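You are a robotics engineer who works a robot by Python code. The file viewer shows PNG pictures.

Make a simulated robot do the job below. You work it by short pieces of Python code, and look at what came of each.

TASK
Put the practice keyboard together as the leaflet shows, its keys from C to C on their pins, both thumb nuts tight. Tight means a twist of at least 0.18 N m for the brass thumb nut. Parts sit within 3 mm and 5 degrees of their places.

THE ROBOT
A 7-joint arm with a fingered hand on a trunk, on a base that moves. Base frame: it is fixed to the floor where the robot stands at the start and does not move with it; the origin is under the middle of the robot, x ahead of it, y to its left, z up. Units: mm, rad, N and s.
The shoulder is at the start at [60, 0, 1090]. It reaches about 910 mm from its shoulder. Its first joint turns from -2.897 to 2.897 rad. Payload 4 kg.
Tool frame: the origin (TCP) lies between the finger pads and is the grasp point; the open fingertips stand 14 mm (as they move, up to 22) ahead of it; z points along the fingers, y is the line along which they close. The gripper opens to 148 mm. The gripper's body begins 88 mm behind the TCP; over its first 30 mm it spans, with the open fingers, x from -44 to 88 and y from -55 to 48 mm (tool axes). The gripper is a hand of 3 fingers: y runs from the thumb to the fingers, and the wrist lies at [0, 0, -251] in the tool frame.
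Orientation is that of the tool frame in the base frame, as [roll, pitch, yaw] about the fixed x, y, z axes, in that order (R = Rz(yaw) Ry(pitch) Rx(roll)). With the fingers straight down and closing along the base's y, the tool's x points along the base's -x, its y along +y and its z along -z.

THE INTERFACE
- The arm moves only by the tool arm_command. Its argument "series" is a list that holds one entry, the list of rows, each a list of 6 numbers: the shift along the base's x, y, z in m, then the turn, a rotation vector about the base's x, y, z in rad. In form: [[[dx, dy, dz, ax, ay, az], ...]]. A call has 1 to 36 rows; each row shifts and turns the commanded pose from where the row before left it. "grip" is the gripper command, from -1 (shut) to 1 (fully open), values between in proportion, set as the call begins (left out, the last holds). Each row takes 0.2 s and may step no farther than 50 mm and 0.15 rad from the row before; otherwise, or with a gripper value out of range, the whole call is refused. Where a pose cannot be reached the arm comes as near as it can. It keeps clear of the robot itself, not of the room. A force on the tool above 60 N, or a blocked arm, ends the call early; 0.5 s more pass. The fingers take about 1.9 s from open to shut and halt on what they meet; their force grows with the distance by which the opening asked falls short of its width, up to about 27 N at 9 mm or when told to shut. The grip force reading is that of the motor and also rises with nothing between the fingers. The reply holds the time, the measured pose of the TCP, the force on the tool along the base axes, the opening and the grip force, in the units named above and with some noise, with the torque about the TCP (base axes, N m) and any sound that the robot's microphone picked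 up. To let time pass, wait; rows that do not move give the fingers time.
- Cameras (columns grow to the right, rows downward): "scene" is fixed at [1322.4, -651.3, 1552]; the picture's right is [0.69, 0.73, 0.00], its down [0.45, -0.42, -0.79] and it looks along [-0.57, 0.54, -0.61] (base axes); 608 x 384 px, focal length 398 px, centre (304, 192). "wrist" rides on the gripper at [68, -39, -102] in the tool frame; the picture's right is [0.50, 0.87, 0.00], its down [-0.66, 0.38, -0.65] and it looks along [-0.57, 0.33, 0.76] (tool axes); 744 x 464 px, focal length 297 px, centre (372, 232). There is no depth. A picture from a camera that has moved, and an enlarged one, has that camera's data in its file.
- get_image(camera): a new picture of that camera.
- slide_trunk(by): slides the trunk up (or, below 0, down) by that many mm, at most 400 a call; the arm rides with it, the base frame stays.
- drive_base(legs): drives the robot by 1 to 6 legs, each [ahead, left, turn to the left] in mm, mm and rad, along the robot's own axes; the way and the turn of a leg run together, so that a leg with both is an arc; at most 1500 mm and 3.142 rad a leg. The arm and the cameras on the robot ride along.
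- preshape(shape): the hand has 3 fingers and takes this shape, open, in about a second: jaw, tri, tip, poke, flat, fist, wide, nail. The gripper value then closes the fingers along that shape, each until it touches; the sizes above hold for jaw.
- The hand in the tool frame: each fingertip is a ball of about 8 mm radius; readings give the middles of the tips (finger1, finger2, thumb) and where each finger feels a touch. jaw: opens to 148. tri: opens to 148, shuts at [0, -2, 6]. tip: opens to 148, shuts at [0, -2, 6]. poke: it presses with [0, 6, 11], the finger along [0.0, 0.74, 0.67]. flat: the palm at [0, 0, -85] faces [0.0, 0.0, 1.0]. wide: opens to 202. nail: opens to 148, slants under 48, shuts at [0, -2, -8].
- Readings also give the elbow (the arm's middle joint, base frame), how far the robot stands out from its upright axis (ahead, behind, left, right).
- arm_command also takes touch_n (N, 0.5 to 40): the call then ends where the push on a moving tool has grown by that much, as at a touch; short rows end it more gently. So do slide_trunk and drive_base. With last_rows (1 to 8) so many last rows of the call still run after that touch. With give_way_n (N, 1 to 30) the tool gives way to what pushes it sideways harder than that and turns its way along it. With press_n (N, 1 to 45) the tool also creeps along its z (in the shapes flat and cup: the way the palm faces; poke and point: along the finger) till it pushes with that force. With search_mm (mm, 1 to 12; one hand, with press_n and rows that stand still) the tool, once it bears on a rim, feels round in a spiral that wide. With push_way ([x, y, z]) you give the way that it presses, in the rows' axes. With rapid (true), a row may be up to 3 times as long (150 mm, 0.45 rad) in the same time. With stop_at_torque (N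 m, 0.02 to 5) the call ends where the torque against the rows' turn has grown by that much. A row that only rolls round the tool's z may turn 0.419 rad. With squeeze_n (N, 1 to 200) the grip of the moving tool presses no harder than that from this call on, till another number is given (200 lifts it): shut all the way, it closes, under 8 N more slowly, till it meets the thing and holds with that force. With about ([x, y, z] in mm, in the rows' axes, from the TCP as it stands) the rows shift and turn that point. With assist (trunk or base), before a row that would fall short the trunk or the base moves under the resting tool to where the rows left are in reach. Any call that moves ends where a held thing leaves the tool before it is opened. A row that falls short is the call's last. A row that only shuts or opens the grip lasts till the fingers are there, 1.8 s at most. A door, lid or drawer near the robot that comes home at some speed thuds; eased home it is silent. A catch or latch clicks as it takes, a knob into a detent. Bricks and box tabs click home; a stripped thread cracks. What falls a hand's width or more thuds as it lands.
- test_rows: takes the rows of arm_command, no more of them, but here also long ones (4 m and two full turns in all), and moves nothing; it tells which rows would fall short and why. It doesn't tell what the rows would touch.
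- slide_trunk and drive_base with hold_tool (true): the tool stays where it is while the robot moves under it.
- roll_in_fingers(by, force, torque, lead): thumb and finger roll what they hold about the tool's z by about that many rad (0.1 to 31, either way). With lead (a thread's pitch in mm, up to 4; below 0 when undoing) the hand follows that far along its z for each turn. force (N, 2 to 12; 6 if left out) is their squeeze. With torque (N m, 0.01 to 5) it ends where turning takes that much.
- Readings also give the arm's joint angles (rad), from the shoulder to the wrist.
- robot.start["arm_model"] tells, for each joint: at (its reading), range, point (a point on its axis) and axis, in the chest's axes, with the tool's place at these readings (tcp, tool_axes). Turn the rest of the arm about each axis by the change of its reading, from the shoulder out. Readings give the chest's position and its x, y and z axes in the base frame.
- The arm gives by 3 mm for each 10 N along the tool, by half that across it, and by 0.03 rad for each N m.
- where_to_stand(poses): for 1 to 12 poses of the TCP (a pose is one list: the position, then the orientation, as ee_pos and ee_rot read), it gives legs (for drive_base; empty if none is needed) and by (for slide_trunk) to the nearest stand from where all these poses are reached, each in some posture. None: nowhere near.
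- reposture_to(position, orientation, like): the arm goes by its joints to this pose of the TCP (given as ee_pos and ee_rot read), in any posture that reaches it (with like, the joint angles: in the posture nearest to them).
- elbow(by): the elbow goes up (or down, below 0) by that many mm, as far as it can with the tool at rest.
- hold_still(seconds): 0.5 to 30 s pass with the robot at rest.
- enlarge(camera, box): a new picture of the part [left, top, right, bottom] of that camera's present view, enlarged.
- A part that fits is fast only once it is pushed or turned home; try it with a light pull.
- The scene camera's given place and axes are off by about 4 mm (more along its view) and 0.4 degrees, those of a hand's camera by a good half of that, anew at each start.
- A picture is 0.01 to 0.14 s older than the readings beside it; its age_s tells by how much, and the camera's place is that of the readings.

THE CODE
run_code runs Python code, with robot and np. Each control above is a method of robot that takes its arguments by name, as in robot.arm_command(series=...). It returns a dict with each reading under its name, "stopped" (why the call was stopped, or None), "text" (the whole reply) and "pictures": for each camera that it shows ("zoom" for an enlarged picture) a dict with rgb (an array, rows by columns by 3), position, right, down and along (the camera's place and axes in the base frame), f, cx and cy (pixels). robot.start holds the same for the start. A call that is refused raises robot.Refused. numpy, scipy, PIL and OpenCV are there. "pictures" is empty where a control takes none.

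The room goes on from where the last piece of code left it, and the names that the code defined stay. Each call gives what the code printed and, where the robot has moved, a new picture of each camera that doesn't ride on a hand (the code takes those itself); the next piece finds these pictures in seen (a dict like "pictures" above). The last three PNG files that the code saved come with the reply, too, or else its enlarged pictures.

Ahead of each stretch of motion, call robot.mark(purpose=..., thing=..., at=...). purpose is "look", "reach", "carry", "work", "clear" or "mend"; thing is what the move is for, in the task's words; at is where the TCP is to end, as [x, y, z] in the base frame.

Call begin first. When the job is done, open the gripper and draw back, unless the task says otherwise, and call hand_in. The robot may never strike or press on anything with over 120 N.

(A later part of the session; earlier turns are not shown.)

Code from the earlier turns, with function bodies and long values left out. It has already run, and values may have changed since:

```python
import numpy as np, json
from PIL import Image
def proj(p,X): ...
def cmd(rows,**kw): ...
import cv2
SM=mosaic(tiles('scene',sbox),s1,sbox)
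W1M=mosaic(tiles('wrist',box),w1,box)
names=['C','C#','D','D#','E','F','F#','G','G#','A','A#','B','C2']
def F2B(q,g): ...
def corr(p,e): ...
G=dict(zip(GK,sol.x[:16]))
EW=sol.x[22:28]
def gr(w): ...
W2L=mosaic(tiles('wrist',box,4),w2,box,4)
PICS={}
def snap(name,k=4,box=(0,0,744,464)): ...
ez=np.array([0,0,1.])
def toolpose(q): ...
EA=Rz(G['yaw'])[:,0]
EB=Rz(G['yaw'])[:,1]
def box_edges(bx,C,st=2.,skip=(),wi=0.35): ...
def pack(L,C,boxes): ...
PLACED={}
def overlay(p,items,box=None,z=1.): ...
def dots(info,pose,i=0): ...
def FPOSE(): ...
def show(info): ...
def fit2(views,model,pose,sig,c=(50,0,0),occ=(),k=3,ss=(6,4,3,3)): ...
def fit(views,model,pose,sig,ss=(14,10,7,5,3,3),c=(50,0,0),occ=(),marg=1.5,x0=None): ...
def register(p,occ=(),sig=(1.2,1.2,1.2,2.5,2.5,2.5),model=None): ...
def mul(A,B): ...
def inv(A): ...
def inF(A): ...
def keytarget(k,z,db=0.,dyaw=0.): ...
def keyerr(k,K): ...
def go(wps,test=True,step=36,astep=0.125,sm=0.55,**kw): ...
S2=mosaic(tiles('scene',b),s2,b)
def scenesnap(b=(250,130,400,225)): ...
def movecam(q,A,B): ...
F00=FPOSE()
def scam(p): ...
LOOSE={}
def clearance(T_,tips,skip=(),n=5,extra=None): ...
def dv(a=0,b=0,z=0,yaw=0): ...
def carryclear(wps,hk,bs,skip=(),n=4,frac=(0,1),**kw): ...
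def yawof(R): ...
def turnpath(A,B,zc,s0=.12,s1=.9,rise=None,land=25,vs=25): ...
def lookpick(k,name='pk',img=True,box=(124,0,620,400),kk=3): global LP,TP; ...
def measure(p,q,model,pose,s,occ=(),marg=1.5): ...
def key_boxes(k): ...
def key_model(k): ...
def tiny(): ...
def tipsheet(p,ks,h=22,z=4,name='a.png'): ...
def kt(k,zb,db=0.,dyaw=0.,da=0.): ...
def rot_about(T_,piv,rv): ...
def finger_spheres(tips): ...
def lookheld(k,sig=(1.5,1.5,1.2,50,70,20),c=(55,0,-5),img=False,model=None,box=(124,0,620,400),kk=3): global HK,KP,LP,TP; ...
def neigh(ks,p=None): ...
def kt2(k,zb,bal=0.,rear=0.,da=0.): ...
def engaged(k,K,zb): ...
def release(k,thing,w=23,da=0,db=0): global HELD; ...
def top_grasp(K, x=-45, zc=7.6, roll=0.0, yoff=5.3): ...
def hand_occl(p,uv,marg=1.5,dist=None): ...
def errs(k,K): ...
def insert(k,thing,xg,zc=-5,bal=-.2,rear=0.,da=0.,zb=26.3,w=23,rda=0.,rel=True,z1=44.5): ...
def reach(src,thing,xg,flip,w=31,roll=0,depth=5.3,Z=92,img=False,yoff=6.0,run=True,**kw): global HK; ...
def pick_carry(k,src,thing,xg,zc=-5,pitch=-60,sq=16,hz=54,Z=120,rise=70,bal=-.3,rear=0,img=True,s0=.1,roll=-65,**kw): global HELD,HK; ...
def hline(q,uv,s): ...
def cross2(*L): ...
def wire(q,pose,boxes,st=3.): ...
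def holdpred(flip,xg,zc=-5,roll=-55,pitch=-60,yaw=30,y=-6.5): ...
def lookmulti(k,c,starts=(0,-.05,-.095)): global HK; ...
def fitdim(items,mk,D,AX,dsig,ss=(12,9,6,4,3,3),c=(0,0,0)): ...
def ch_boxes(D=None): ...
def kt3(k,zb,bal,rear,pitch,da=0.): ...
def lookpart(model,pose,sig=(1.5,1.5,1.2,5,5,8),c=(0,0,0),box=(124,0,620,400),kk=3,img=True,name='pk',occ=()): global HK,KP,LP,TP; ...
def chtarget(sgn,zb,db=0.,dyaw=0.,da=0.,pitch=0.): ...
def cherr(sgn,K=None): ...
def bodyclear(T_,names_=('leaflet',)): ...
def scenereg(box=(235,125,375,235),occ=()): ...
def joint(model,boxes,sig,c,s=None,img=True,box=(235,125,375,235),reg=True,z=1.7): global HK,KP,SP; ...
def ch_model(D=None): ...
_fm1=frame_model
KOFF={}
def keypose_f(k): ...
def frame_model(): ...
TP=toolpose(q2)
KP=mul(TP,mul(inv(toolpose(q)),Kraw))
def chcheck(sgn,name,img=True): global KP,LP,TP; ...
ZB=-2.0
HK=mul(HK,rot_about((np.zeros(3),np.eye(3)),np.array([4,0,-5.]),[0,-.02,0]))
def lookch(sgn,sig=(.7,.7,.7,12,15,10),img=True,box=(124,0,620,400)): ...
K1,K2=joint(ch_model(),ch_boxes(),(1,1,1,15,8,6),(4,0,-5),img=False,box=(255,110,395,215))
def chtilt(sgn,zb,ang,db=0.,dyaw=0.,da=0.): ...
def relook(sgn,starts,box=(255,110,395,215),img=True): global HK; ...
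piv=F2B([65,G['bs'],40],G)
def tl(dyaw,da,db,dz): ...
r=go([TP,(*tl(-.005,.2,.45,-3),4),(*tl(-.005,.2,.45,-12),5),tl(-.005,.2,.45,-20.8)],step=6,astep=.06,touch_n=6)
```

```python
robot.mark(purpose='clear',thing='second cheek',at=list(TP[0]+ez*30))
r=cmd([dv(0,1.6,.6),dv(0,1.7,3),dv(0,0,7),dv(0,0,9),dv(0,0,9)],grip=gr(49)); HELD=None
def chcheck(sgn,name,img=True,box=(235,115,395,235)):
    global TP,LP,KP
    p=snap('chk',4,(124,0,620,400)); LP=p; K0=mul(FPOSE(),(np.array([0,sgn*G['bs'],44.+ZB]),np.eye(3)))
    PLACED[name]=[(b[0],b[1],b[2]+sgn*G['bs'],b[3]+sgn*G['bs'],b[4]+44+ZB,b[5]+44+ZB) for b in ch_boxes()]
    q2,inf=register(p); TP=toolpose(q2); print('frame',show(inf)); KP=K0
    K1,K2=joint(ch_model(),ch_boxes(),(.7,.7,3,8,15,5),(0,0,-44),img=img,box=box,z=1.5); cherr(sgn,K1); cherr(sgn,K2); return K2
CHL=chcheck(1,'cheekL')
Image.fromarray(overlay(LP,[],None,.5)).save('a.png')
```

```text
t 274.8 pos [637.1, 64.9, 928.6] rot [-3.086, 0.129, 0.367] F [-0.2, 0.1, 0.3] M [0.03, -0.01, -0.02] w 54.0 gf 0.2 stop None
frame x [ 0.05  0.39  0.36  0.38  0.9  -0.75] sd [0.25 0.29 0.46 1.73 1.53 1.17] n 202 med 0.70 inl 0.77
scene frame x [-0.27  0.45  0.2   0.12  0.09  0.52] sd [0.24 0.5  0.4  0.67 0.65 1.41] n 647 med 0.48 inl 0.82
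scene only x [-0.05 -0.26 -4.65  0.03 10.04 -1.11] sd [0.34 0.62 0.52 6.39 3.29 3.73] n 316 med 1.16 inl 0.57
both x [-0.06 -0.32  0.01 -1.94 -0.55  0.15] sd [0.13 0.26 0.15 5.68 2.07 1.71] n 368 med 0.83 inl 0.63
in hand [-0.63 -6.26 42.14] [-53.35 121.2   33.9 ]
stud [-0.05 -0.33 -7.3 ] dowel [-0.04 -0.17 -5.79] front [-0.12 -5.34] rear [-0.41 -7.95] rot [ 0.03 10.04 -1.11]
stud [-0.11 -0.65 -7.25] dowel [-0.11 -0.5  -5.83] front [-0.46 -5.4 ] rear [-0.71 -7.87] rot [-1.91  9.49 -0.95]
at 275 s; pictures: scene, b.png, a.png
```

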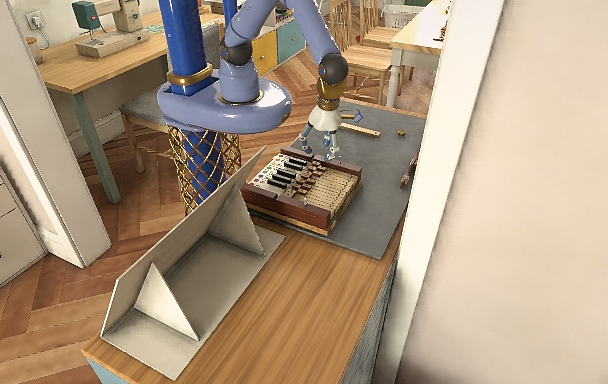

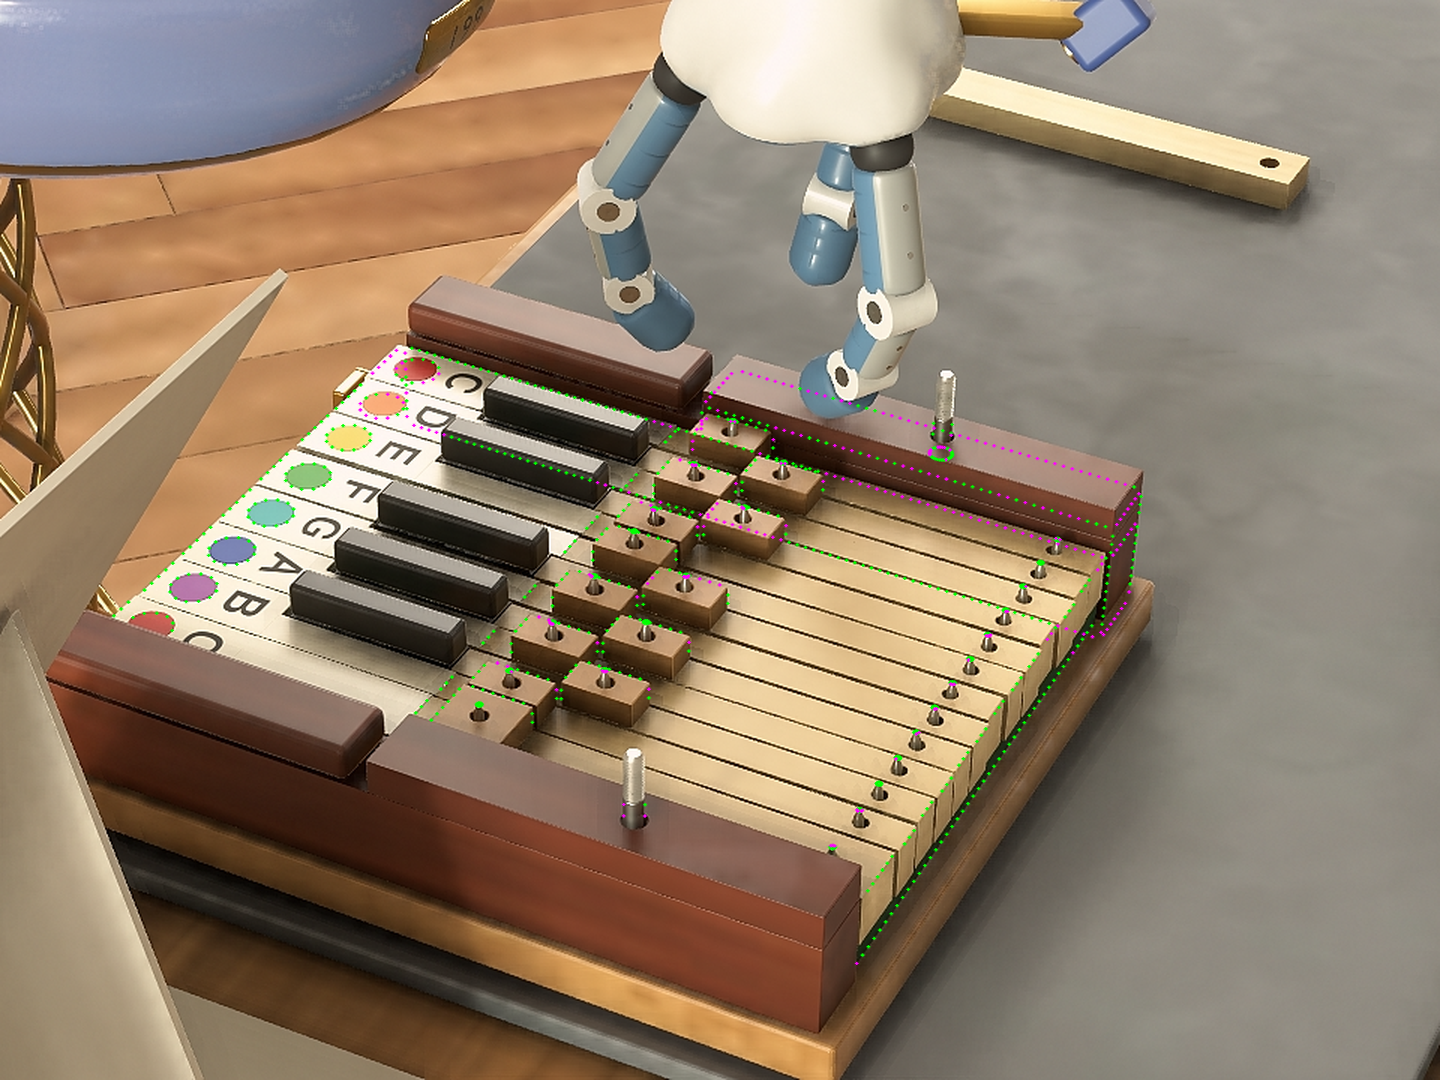

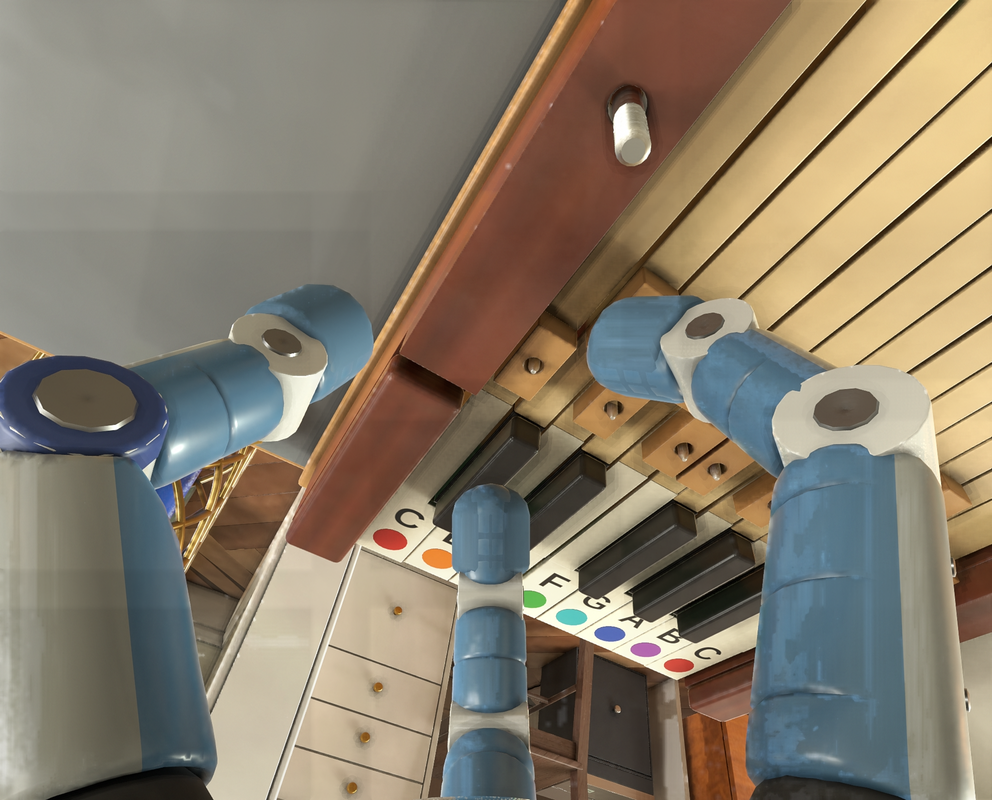

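```python
def keyocc(skip=()): return [(keytarget(j,28),key_boxes(j)) for j in names if j not in skip]
s=SP
for sgn in (1,-1):
    K0=mul(FPOSE(),(np.array([0,sgn*G['bs'],44.+ZB]),np.eye(3)))
    K,i=fit([(LP,LP['q']),(s,s['q'])],ch_model(),K0,(.7,.7,2,8,15,5),ss=(8,6,4,3),c=(0,0,-44),occ=keyocc()); print(show(i)); cherr(sgn,K)
    if sgn==1: CHL=K; iL=i
    else: CHR=K
occF=[(FPOSE(),PLACED['cheekL']+PLACED['cheekR'])]
for k in names:
    K,i=fit([(LP,LP['q']),(s,s['q'])],key_model(k),keytarget(k,28),(.7,.7,1,10,8,6),ss=(6,4,3,3),c=(0,0,0),occ=keyocc([k])+occF); print(k,keyerr(k,K),i['n'],round(i['inl'],2))
Image.fromarray(overlay(s,dots(iL,CHL,1),(250,200,800,500),2.6)).save('b.png')
```

```text
x [-0.41  0.1   1.21  1.35  2.88  0.68] sd [0.08 0.24 0.11 5.51 1.6  1.07] n 341 med 0.45 inl 0.84
stud [-0.41  0.14 -0.98] dowel [-0.41  0.04 -0.55] front [ 0.01 -0.42] rear [ 0.18 -1.17] rot [1.35 2.88 0.68]
x [ 0.33 -1.02  0.9  -1.24  2.19  1.88] sd [0.22 0.25 0.17 4.87 1.9  1.97] n 377 med 0.40 inl 0.86
stud [ 0.33 -0.89 -1.24] dowel [ 0.33 -1.18 -0.91] front [-1.26 -0.81] rear [-0.77 -1.38] rot [-1.24  2.19  1.88]
C bal [-0.85 -0.42 10.09] rear [-0.85 -0.42 10.06] front b,z [-0.41 10.13] rot [ 1.06  0.25 -0.04] 365 0.9
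C# bal [-0.27 -0.63 10.12] rear [-0.27 -0.8  10.01] front b,z [-0.42 10.25] rot [-2.58  1.22 -1.95] 277 0.91
D bal [ 0.53 -0.4  10.09] rear [ 0.53 -0.81 10.11] front b,z [ 0.06 10.06] rot [-5.86 -0.18 -3.54] 388 0.9
D# bal [-0.57 -0.15 10.01] rear [-0.57 -0.06  9.84] front b,z [-0.25 10.22] rot [-4.96  1.93  0.93] 245 0.94
E bal [ 0.56 -0.14 10.1 ] rear [ 0.56 -0.44 10.04] front b,z [ 0.21 10.17] rot [-5.73  0.54 -2.65] 298 0.89
F bal [ 0.34 -0.63 10.08] rear [ 0.34 -0.   10.15] front b,z [-1.34 10.  ] rot [-2.85 -0.63  5.47] 274 0.93
F# bal [-0.34 -0.07 10.22] rear [-0.34 -0.1  10.19] front b,z [-0.03 10.26] rot [ 1.9   0.34 -0.34] 150 0.89
G bal [ 0.57 -0.93  9.96] rear [ 0.57 -0.56  9.94] front b,z [-1.34  9.98] rot [-3.64  0.18  3.18] 311 0.97
G# bal [ 0.26 -0.18  9.49] rear [0.25 0.1  9.52] front b,z [-0.52  9.45] rot [ 1.38 -0.35  3.15] 152 0.95
A bal [ 0.61 -0.46  9.93] rear [ 0.61 -0.05  9.93] front b,z [-0.91  9.94] rot [-3.34  0.02  3.5 ] 260 0.93
A# bal [0.24 0.03 9.93] rear [ 0.24  0.28 10.06] front b,z [-0.26  9.77] rot [ 1.73 -1.44  2.72] 151 0.95
B bal [ 0.59 -0.23 10.02] rear [ 0.59 -0.46 10.04] front b,z [ 0.03 10.  ] rot [-3.64 -0.18 -1.99] 249 0.96
C2 bal [-0.1   0.01 10.13] rear [-0.1  -0.82 10.22] front b,z [ 0.93 10.02] rot [-1.53 -0.83 -7.14] 204 0.99
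at 275 s; pictures: b.png
```

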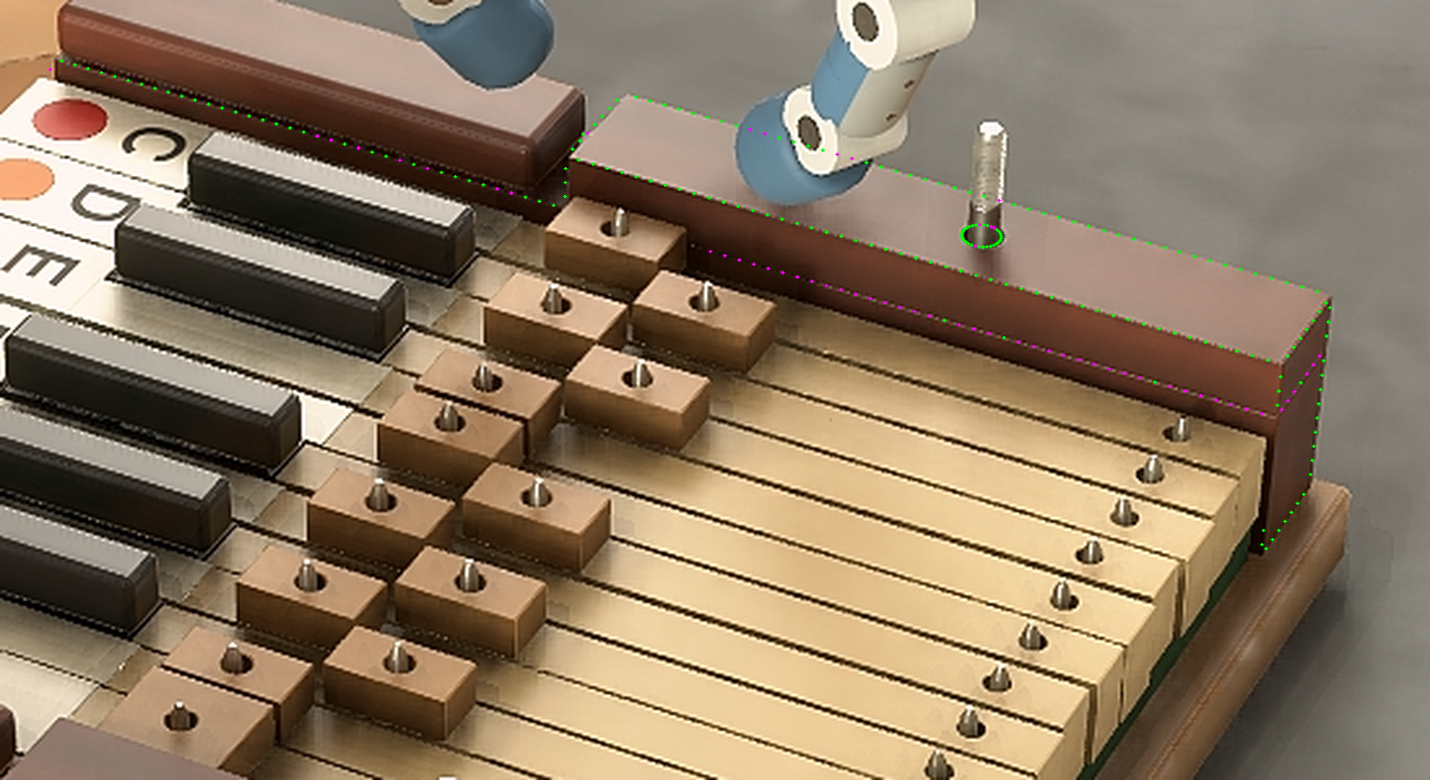

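```python
ZB=-1.1
for nm_,sg in (('cheekL',1),('cheekR',-1)): PLACED[nm_]=[(b[0],b[1],b[2]+sg*G['bs'],b[3]+sg*G['bs'],b[4]+44+ZB,b[5]+44+ZB) for b in ch_boxes()]
for k in names:
    K,i=fit([(LP,LP['q']),(s,s['q'])],key_model(k),keytarget(k,28),(.7,.7,.3,6,3,6),ss=(6,4,3,3),c=(0,0,0),occ=keyocc([k])+occF); PLACED[k]=K
    b,rr,rot=errs(k,K); KOFF[k]=(float(np.clip(b[0],-.85,.85)),float(np.clip(b[1],-.85,.85)),float(np.clip(rr[1],-.85,.85)))
def cropat(p,q,X,r=25,out=460):
    uv=proj(q,X)[0]; d=np.linalg.norm(X-np.array(q['position'])); h=r*q['f']/d
    H,W=p['rgb'].shape[:2]
    if not(0<uv[0]<W and 0<uv[1]<H) or (X-q['position'])@q['along']<0: return None
    box=(int(uv[0]-h),int(uv[1]-h),int(uv[0]+h),int(uv[1]+h))
    return np.array(Image.fromarray(np.asarray(p['rgb']).astype(np.uint8)).crop(box).resize((out,out),Image.LANCZOS)),box
ims=[]
for nm_,pp in [('w3',PICS['w3']),('W2L',W2L),('W1M',W1M),('SM',SM),('S2',S2),('w8f',PICS['w8f']),('w4',PICS['w4'])]:
    qq=scam(pp) if nm_[0]=='S' else corr(pp,EW)
    for sg in (1,-1):
        c=cropat(pp,qq,F00[0]+F00[1]@[-140,sg*86,8])
        if c: im=c[0].copy(); cv2.putText(im,nm_+' %d'%sg,(5,20),0,.7,(0,255,0),2); ims.append(im)
print(len(ims))
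while len(ims)%3: ims.append(np.zeros_like(ims[0]))
Image.fromarray(np.vstack([np.hstack(ims[i:i+3]) for i in range(0,len(ims),3)])).save('a.png')
```

```text
9
at 275 s; pictures: a.png
```

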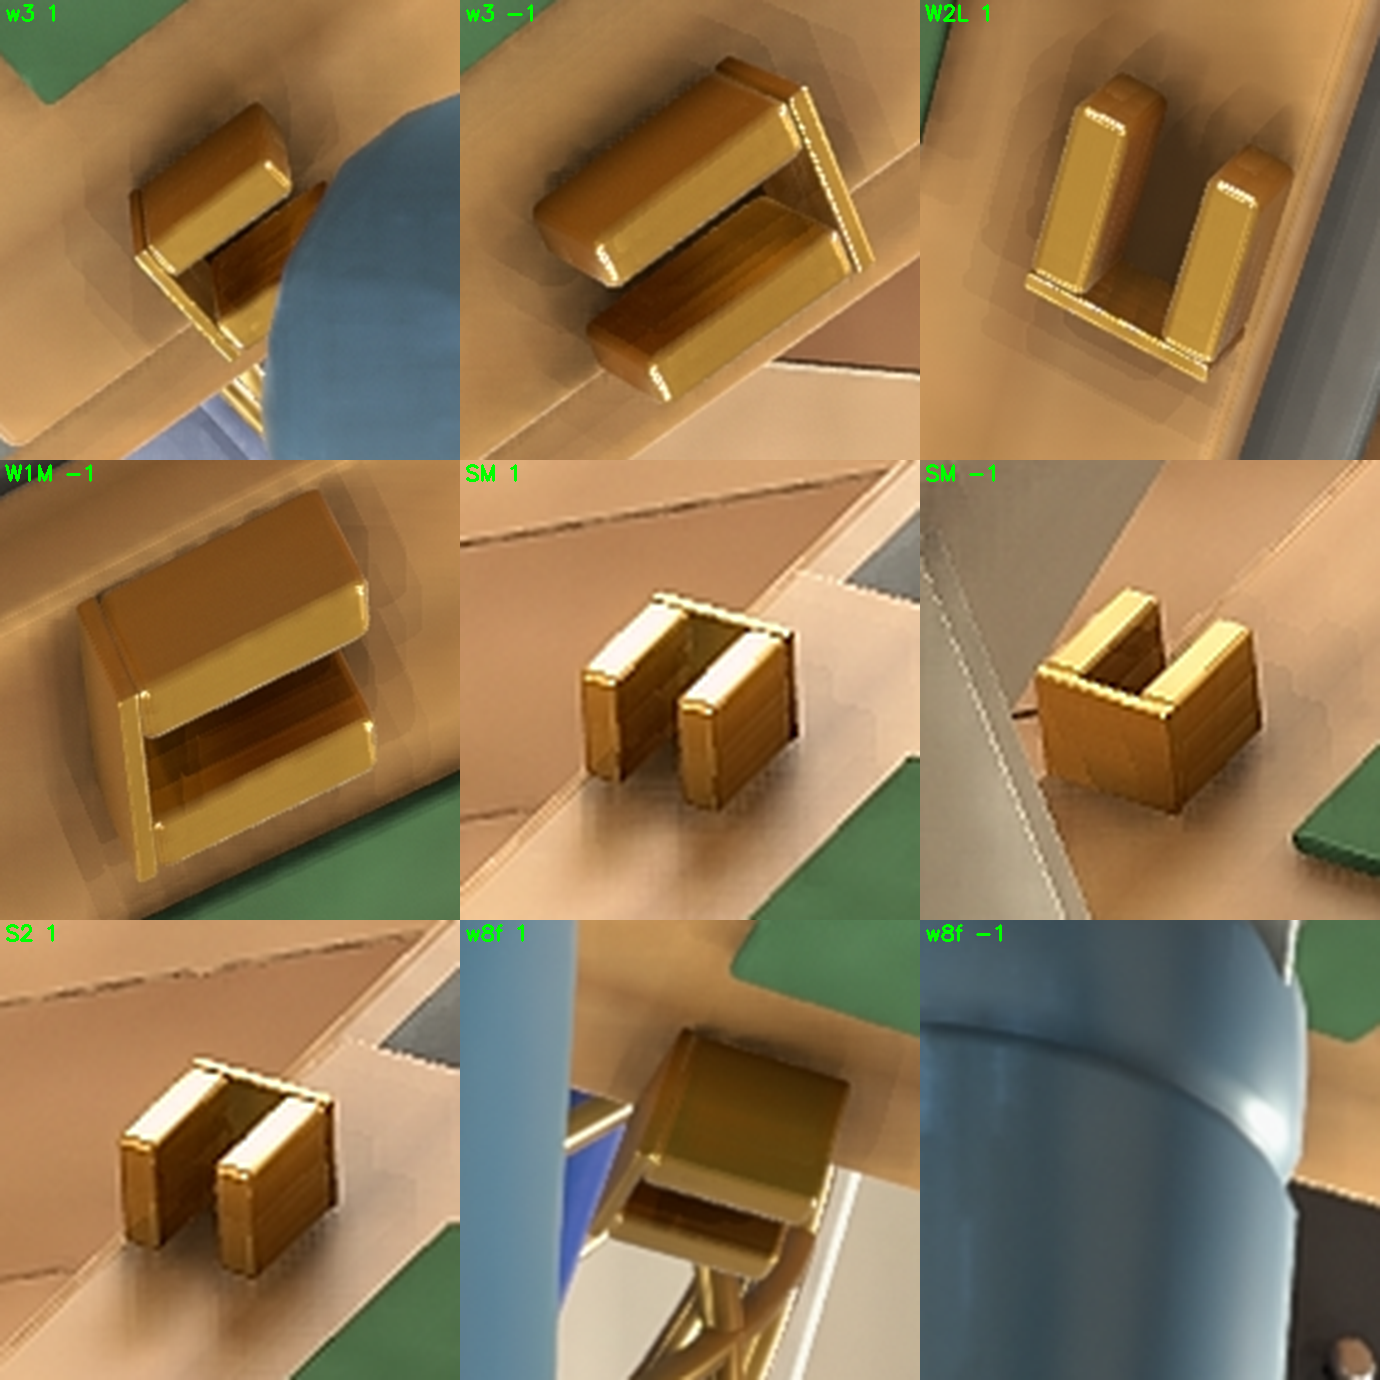

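```python
CL=dict(a0=-148.5,a1=-143.5,a2=-136.,a3=-131.2,b0=74.,b1=93.5,b2=95.5,zt=15.5,z0=-1.1)
def clip_boxes(D=None):
    D=D or CL; B=[]
    for s_ in (1,-1):
        o=lambda u,v:tuple(sorted((s_*u,s_*v)))
        B+=[(D['a0'],D['a1'])+o(D['b0'],D['b1'])+(D['z0'],D['zt']),(D['a2'],D['a3'])+o(D['b0'],D['b1'])+(D['z0'],D['zt']),(D['a0'],D['a3'])+o(D['b1'],D['b2'])+(D['z0'],D['zt'])]
    return B
def clip_model(D=None,boxes=()):
    B=clip_boxes(D)
    def f(C):
        L=[]
        for b in B: L+=box_edges(b,C,st=1.,wi=.5)
        return pack(L,C,B+list(boxes))
    return f
PL_=dict(PLACED); PLACED.clear(); regs={}
for nm_,pp in [('w3',PICS['w3']),('W2L',W2L),('W1M',W1M),('SM',SM),('w8f',PICS['w8f'])]:
    qq=scam(pp) if nm_[0]=='S' else corr(pp,EW)
    c=F00[1].T@(np.array(qq['position'])-F00[0]) if nm_[0]!='S' else (0,0,0)
    Fn,i=fit2([(pp,qq)],_fm1(),F00,(1.5,1.5,1.5,3,3,3),c=c); print(nm_,show(i),round(i['sc'],2)); regs[nm_]=(pp,qq,Fn)
PLACED.update(PL_)
items=[dict(views=[(pp,qq)],pose=Fn,sig=(.3,.3,.3,.5,.5,1.)) for nm_,(pp,qq,Fn) in regs.items()]
AX=dict(a0=(0,[1]),a1=(0,[1]),a2=(0,[1]),a3=(0,[1]),b0=(1,[1,-1]),b1=(1,[1,-1]),b2=(1,[1,-1]),zt=(2,[1]),z0=(2,[1]))
ps,CL2=fitdim(items,clip_model,CL,AX,{},ss=(10,7,5,4,3,3))
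ims=[]
for (nm_,(pp,qq,Fn)),P_ in zip(regs.items(),ps):
    for sg in (1,-1):
        c=cropat(pp,qq,Fn[0]+Fn[1]@[-140,sg*86,8],r=21)
        if c:
            C_=P_[1].T@(np.array(qq['position'])-P_[0]); M_=clip_model(CL2)(C_); im=overlay(pp,[(proj(qq,P_[0]+M_[0]@P_[1].T),(0,255,0))],c[1],460/(c[1][2]-c[1][0])); ims.append(cv2.resize(im,(460,460)))
while len(ims)%3: ims.append(np.zeros_like(ims[0]))
Image.fromarray(np.vstack([np.hstack(ims[i:i+3]) for i in range(0,len(ims),3)])).save('a.png')
```

```text
w3 x [-0.37 -0.18  0.63 -0.7   0.42  1.19] sd [0.51 0.51 0.3  1.59 1.63 0.75] n 433 med 0.48 inl 0.92 0.74
W2L x [ 0.24  0.1  -0.62 -0.23  0.2   0.37] sd [0.83 0.92 1.04 2.46 2.44 2.45] n 39 med 0.16 inl 1.00 0.94
W1M x [ 0.39 -0.57  0.33  0.96 -0.92  0.02] sd [0.26 0.42 0.49 0.93 0.8  0.46] n 849 med 0.71 inl 0.82 0.44
SM x [ 0.15 -0.28  0.24  0.63 -1.01 -0.06] sd [0.24 0.53 0.43 1.23 1.15 0.78] n 1286 med 0.34 inl 0.89 0.64
w8f x [ -0.21  -6.07   0.32  -1.34  -0.19 -11.96] sd [0.14 0.16 0.2  0.92 0.82 0.45] n 738 med 0.53 inl 0.88 0.51
{'a0': (-148.9, 0.17), 'a1': (-144.15, 0.18), 'a2': (-136.92, 0.18), 'a3': (-132.32, 0.17), 'b0': (74.26, 0.11), 'b1': (94.57, 0.09), 'b2': (94.6, 0.1), 'zt': (13.3, 0.21), 'z0': (-0.04, 0.23)}
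med 0.43998345562018004 [array([-0.03, -0.06,  0.02, -0.01,  0.02, -0.03]), array([-0.01,  0.12,  0.07,  0.01,  0.03, -0.14]), array([-0.11,  0.01, -0.05,  0.02, -0.03, -0.15]), array([ 0.08,  0.04, -0.07,  0.  , -0.02,  0.29]), array([-0.01, -0.  , -0.  , -0.  , -0.01, -0.01])]
at 275 s; pictures: a.png
```

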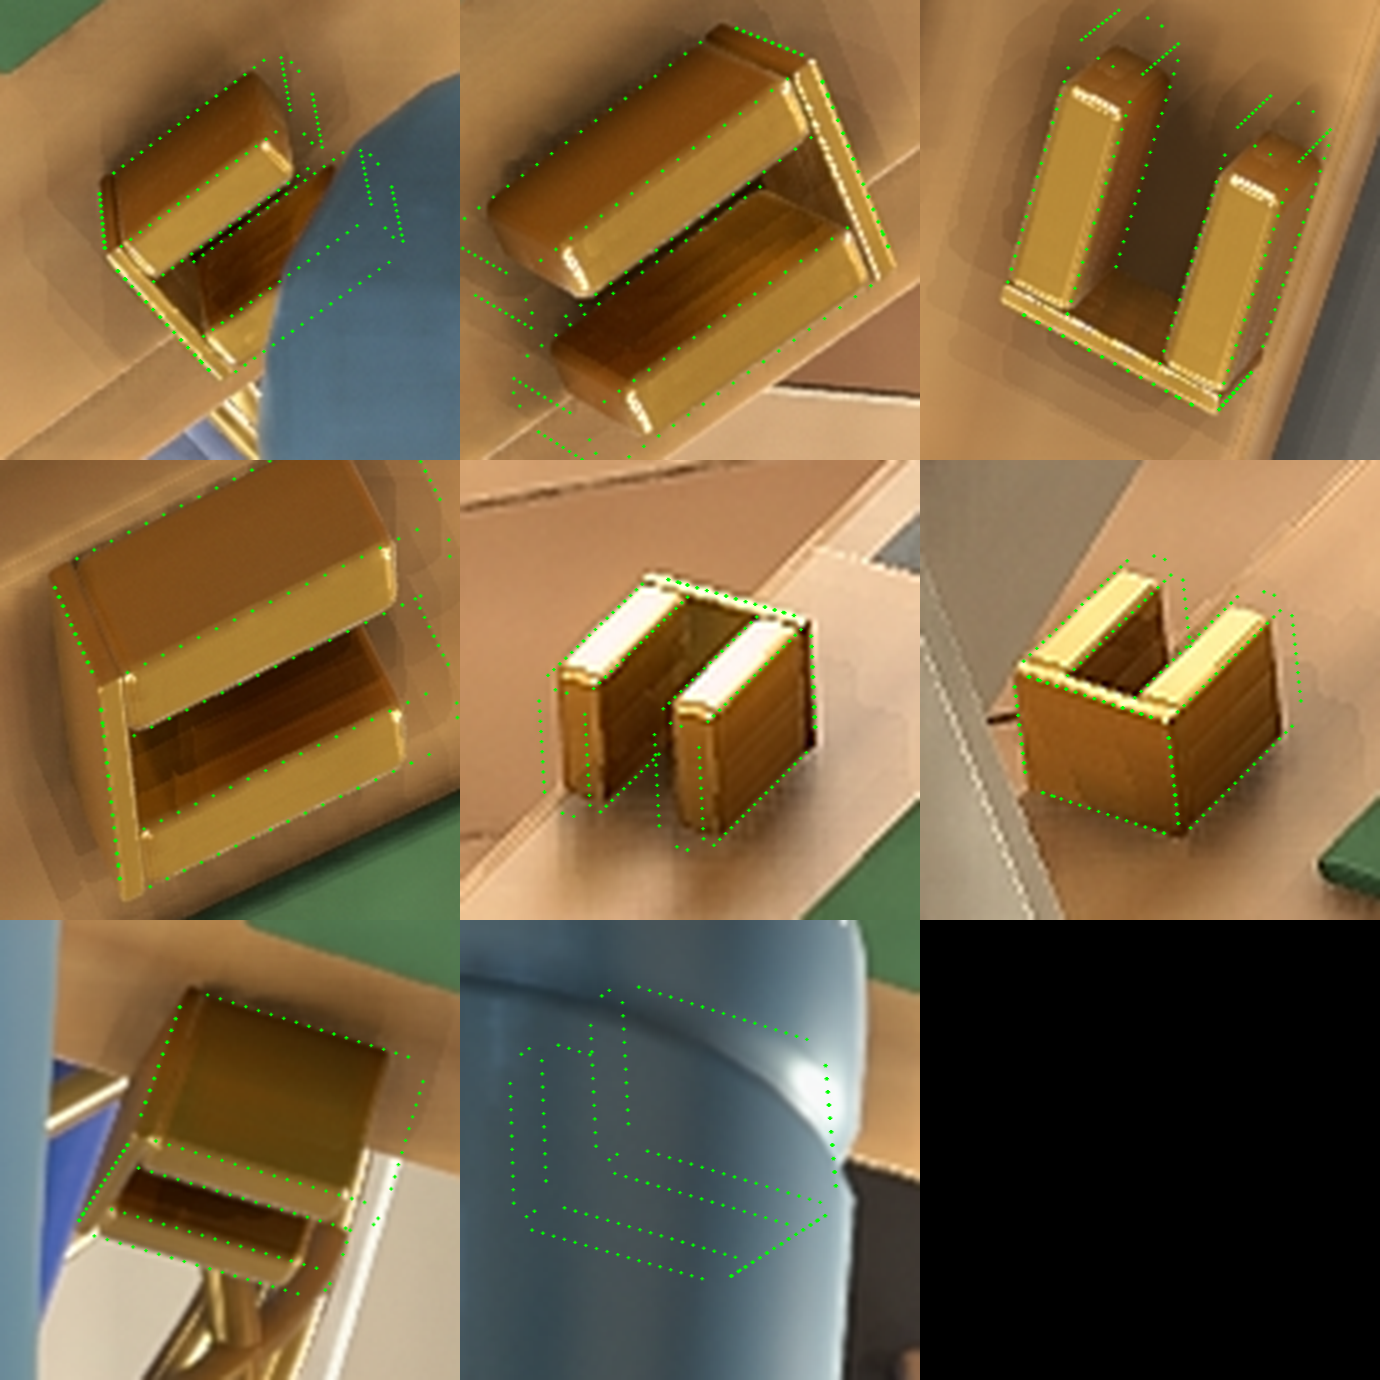

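```python
CL=dict(a0=-148.9,a1=-144.15,a2=-136.9,a3=-132.3,b0=77.5,b1=93.2,b2=94.9,zt=13.5,z0=0.)
ps,CL2=fitdim(items,clip_model,CL,AX,{},ss=(5,4,3,2.5,2.5))
ims=[]
for (nm_,(pp,qq,Fn)),P_ in zip(regs.items(),ps):
    for sg in (1,-1):
        c=cropat(pp,qq,Fn[0]+Fn[1]@[-140,sg*86,8],r=19)
        if c and len(ims)<6:
            C_=P_[1].T@(np.array(qq['position'])-P_[0]); M_=clip_model(CL2)(C_); im=overlay(pp,[(proj(qq,P_[0]+M_[0]@P_[1].T),(0,255,0))],c[1],500/(c[1][2]-c[1][0])); ims.append(cv2.resize(im,(500,500)))
Image.fromarray(np.vstack([np.hstack(ims[i:i+3]) for i in range(0,len(ims),3)])).save('a.png')
s=scenesnap((385,110,440,200)); PICS['sc_b']=s; Image.fromarray(overlay(s,[],None,2.4)).save('b.png')
```

```text
{'a0': (-148.98, 0.18), 'a1': (-144.25, 0.17), 'a2': (-137.0, 0.18), 'a3': (-132.3, 0.17), 'b0': (77.46, 0.09), 'b1': (92.92, 0.09), 'b2': (94.48, 0.09), 'zt': (13.18, 0.21), 'z0': (-0.05, 0.23)}
med 0.4123007235782388 [array([-0.05, -0.04, -0.06,  0.01, -0.02,  0.24]), array([ 0.06,  0.17,  0.08,  0.01,  0.04, -0.44]), array([-0.01, -0.04, -0.  ,  0.03, -0.  ,  0.03]), array([ 0.03, -0.04, -0.07,  0.01, -0.03, -0.02]), array([-0.04, -0.01,  0.04,  0.01,  0.01,  0.02])]
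at 275 s; pictures: a.png, b.png
```

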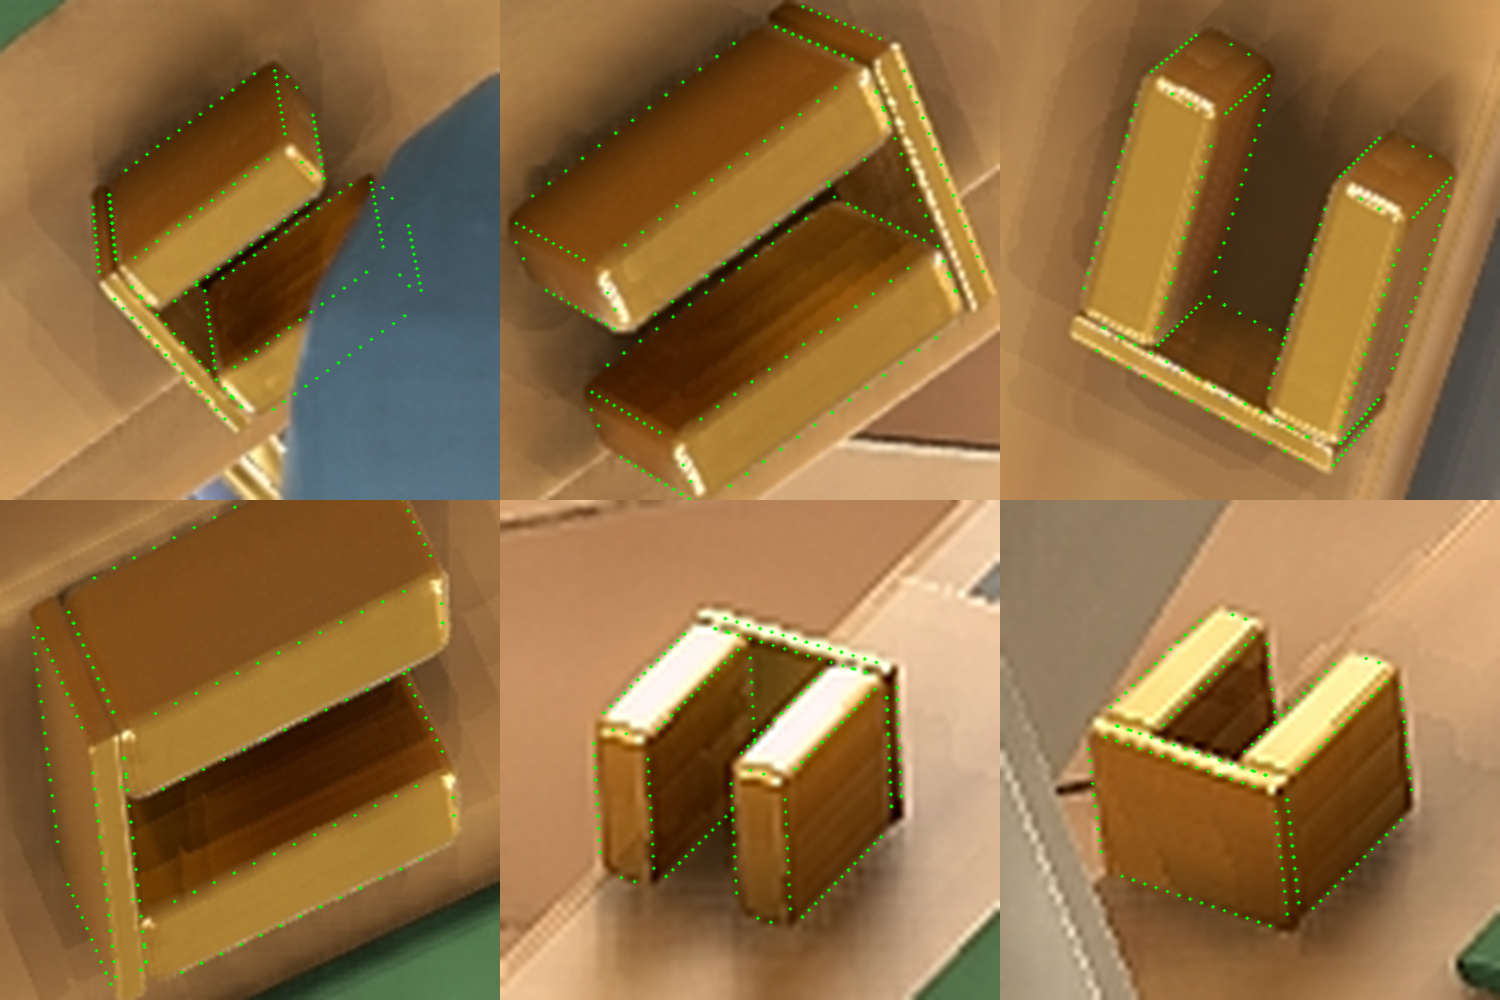

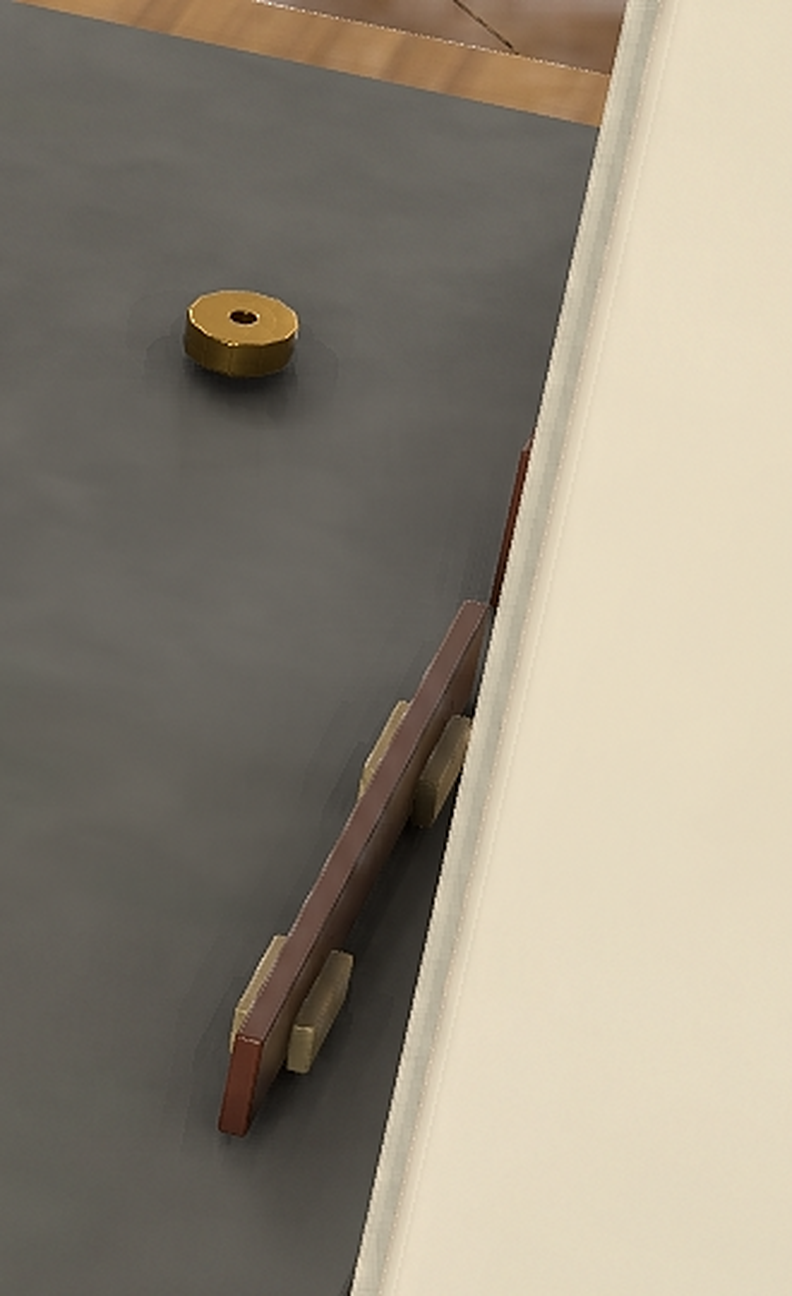

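```python
CL=dict(CL2); CL.update(a1=-144.15,a2=-137.1,zt=13.5,z0=0.)
SL=dict(l=92.3,t=2.9,h=-23.8); NB=dict(l=120.,t=2.9,h=-41.)
def brd_boxes(D): return [(-D['l'],D['l'],-D['t'],D['t'],D['h'],0.)]
def brd_model(D,extra=()):
    B=brd_boxes(D)
    def f(C): return pack(box_edges(B[0],C,st=1.5,wi=.4),C,B+list(extra))
    return f
views=[(PICS['k3a'],PICS['k3a']['q']),(PICS['sc_b'],scam(PICS['sc_b']))]
pw=PICS['w4']; views.append((pw,corr(pw,EW)))
hold=lambda k:[(LOOSE[k][0],LOOSE[k][1][1:])]
AXb=dict(l=(0,[1,-1]),t=(1,[1,-1]),h=(2,[1]))
Ks=LOOSE['slip'][0]; Kn=LOOSE['name'][0]; print(inF(Ks),inF(Kn))
ims=[]
for v in views:
    pp,qq=v; it=[(wire(qq,Ks,brd_boxes(SL),3),(0,255,0)),(wire(qq,Kn,brd_boxes(NB),3),(0,255,255))]
    uv=np.vstack([i_[0] for i_ in it]); H,W=pp['rgb'].shape[:2]; lo=np.clip(uv.min(0)-30,0,[W,H]); hi=np.clip(uv.max(0)+30,0,[W,H]); print(lo,hi)
    ims.append(overlay(pp,it,(*lo,*hi),1400/max(hi-lo)))
Image.fromarray(ims[2]).save('a.png'); Image.fromarray(ims[1]).save('b.png')
```

```text
(array([243.27, 250.77,   3.6 ]), array([   0.  ,    0.  , 1584.53])) (array([239.83, 501.25,  20.  ]), array([   0.  ,    0.  , 1584.53]))
[941.92 316.01] [2232.    791.11]
[62.81  0.  ] [330.   504.43]
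[1643.52 1090.2 ] [2756.56 1482.89]
at 275 s; pictures: a.png, b.png
```

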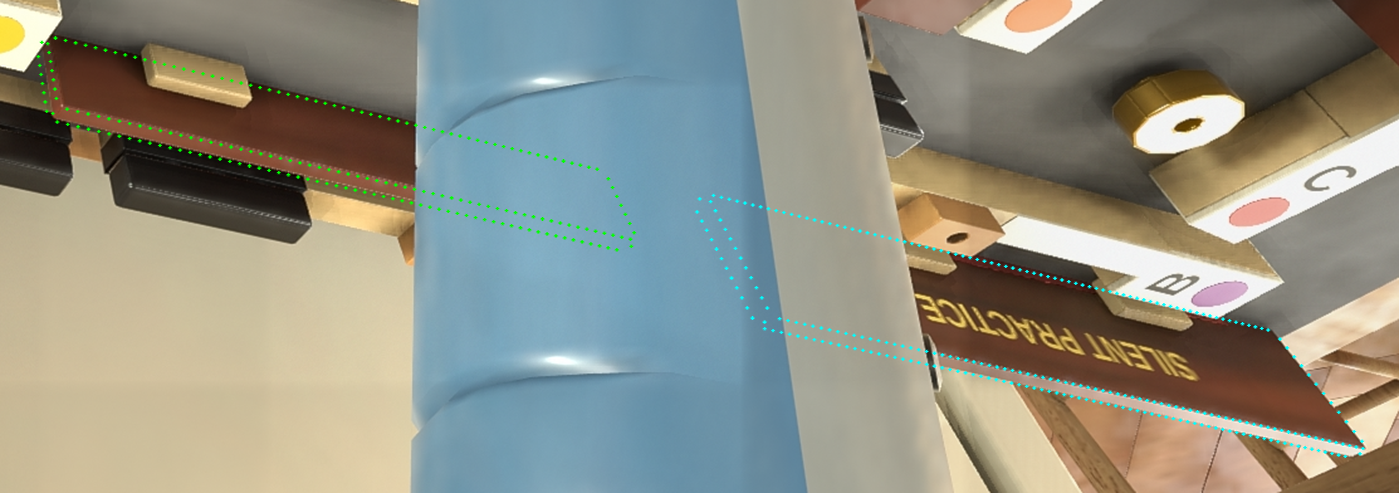

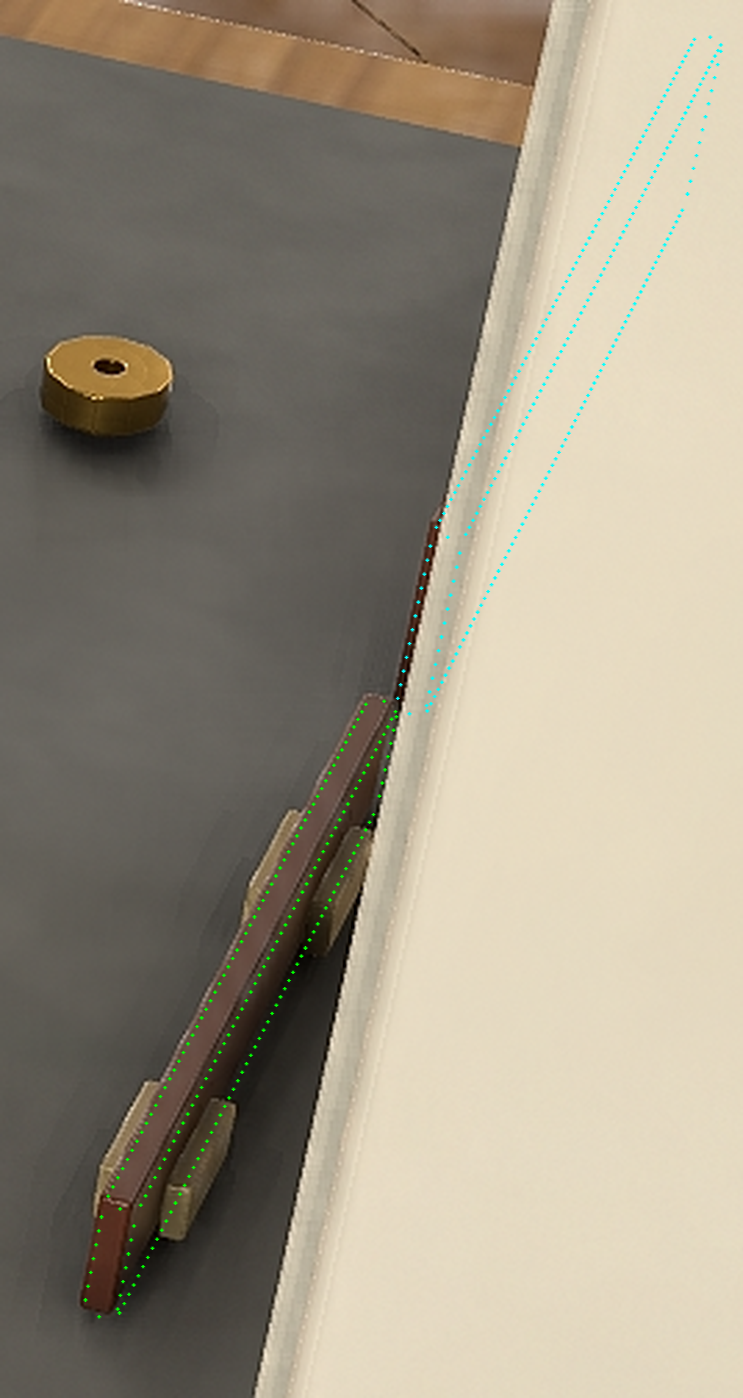

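```python
pw=PICS['w4']; PLACED.clear(); Fn,i=fit2([(pw,corr(pw,EW))],_fm1(),F00,(1.5,1.5,1.5,3,3,3),c=F00[1].T@(np.array(pw['position'])-F00[0])); PLACED.update(PL_); print(show(i))
views[2]=(pw,movecam(corr(pw,EW),Fn,F00))
occS=[(Ks,[(-66,-34,-9,-3.5,-24,-13),(34,66,-9,-3.5,-24,-13),(-66,-34,3.5,9,-24,-13),(34,66,3.5,9,-24,-13)])]
Ks0=(Ks[0]-EA*1.5,Ks[1])
ps,SL2=fitdim([dict(views=views,pose=Ks0,sig=(2,2,1,20,3,6),occ=occS)],brd_model,SL,AXb,dict(t=.3),ss=(10,7,5,4,3)); Ks1=ps[0]; print(inF(Ks1))
Kn0=(Kn[0]-EA*1.5,Kn[1])
ps,NB2=fitdim([dict(views=[views[0],views[2]],pose=Kn0,sig=(2,1,1,20,3,6))],brd_model,NB,AXb,dict(t=.3),ss=(10,7,5,4,3)); Kn1=ps[0]; print(inF(Kn1))
ims=[]
for v in views:
    pp,qq=v; it=[(wire(qq,Ks1,brd_boxes(SL2),3),(0,255,0)),(wire(qq,Kn1,brd_boxes(NB2),3),(0,255,255))]
    uv=np.vstack([i_[0] for i_ in it]); H,W=pp['rgb'].shape[:2]; lo=np.clip(uv.min(0)-30,0,[W,H]); hi=np.clip(uv.max(0)+30,0,[W,H])
    ims.append(overlay(pp,it,(*lo,*hi),1400/max(hi-lo)))
Image.fromarray(np.vstack([ims[0][:,:1390],ims[2][:,:1390]])).save('a.png'); Image.fromarray(ims[1][650:]).save('b.png')
```

```text
x [-0.29  0.08  0.03 -0.52 -0.2  -0.42] sd [0.22 0.26 0.15 1.1  1.01 0.38] n 934 med 0.75 inl 0.89
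{'l': (92.32, 0.66), 't': (2.78, 0.07), 'h': (-24.38, 0.24)}
med 0.5786521054658946 [array([ 1.26, -0.44,  0.58, -6.09, -0.53, -1.61])]
(array([242.2 , 252.04,   4.18]), array([  -4.34,   -5.23, 1582.91]))
{'l': (119.76, 1.57), 't': (2.8, 0.07), 'h': (-42.14, 0.48)}
med 0.2129631395720058 [array([-0.23, -1.37,  0.14,  3.29,  0.55,  0.59])]
(array([239.7 , 501.04,  20.14]), array([   2.13,    3.04, 1585.12]))
at 275 s; pictures: a.png, b.png
```

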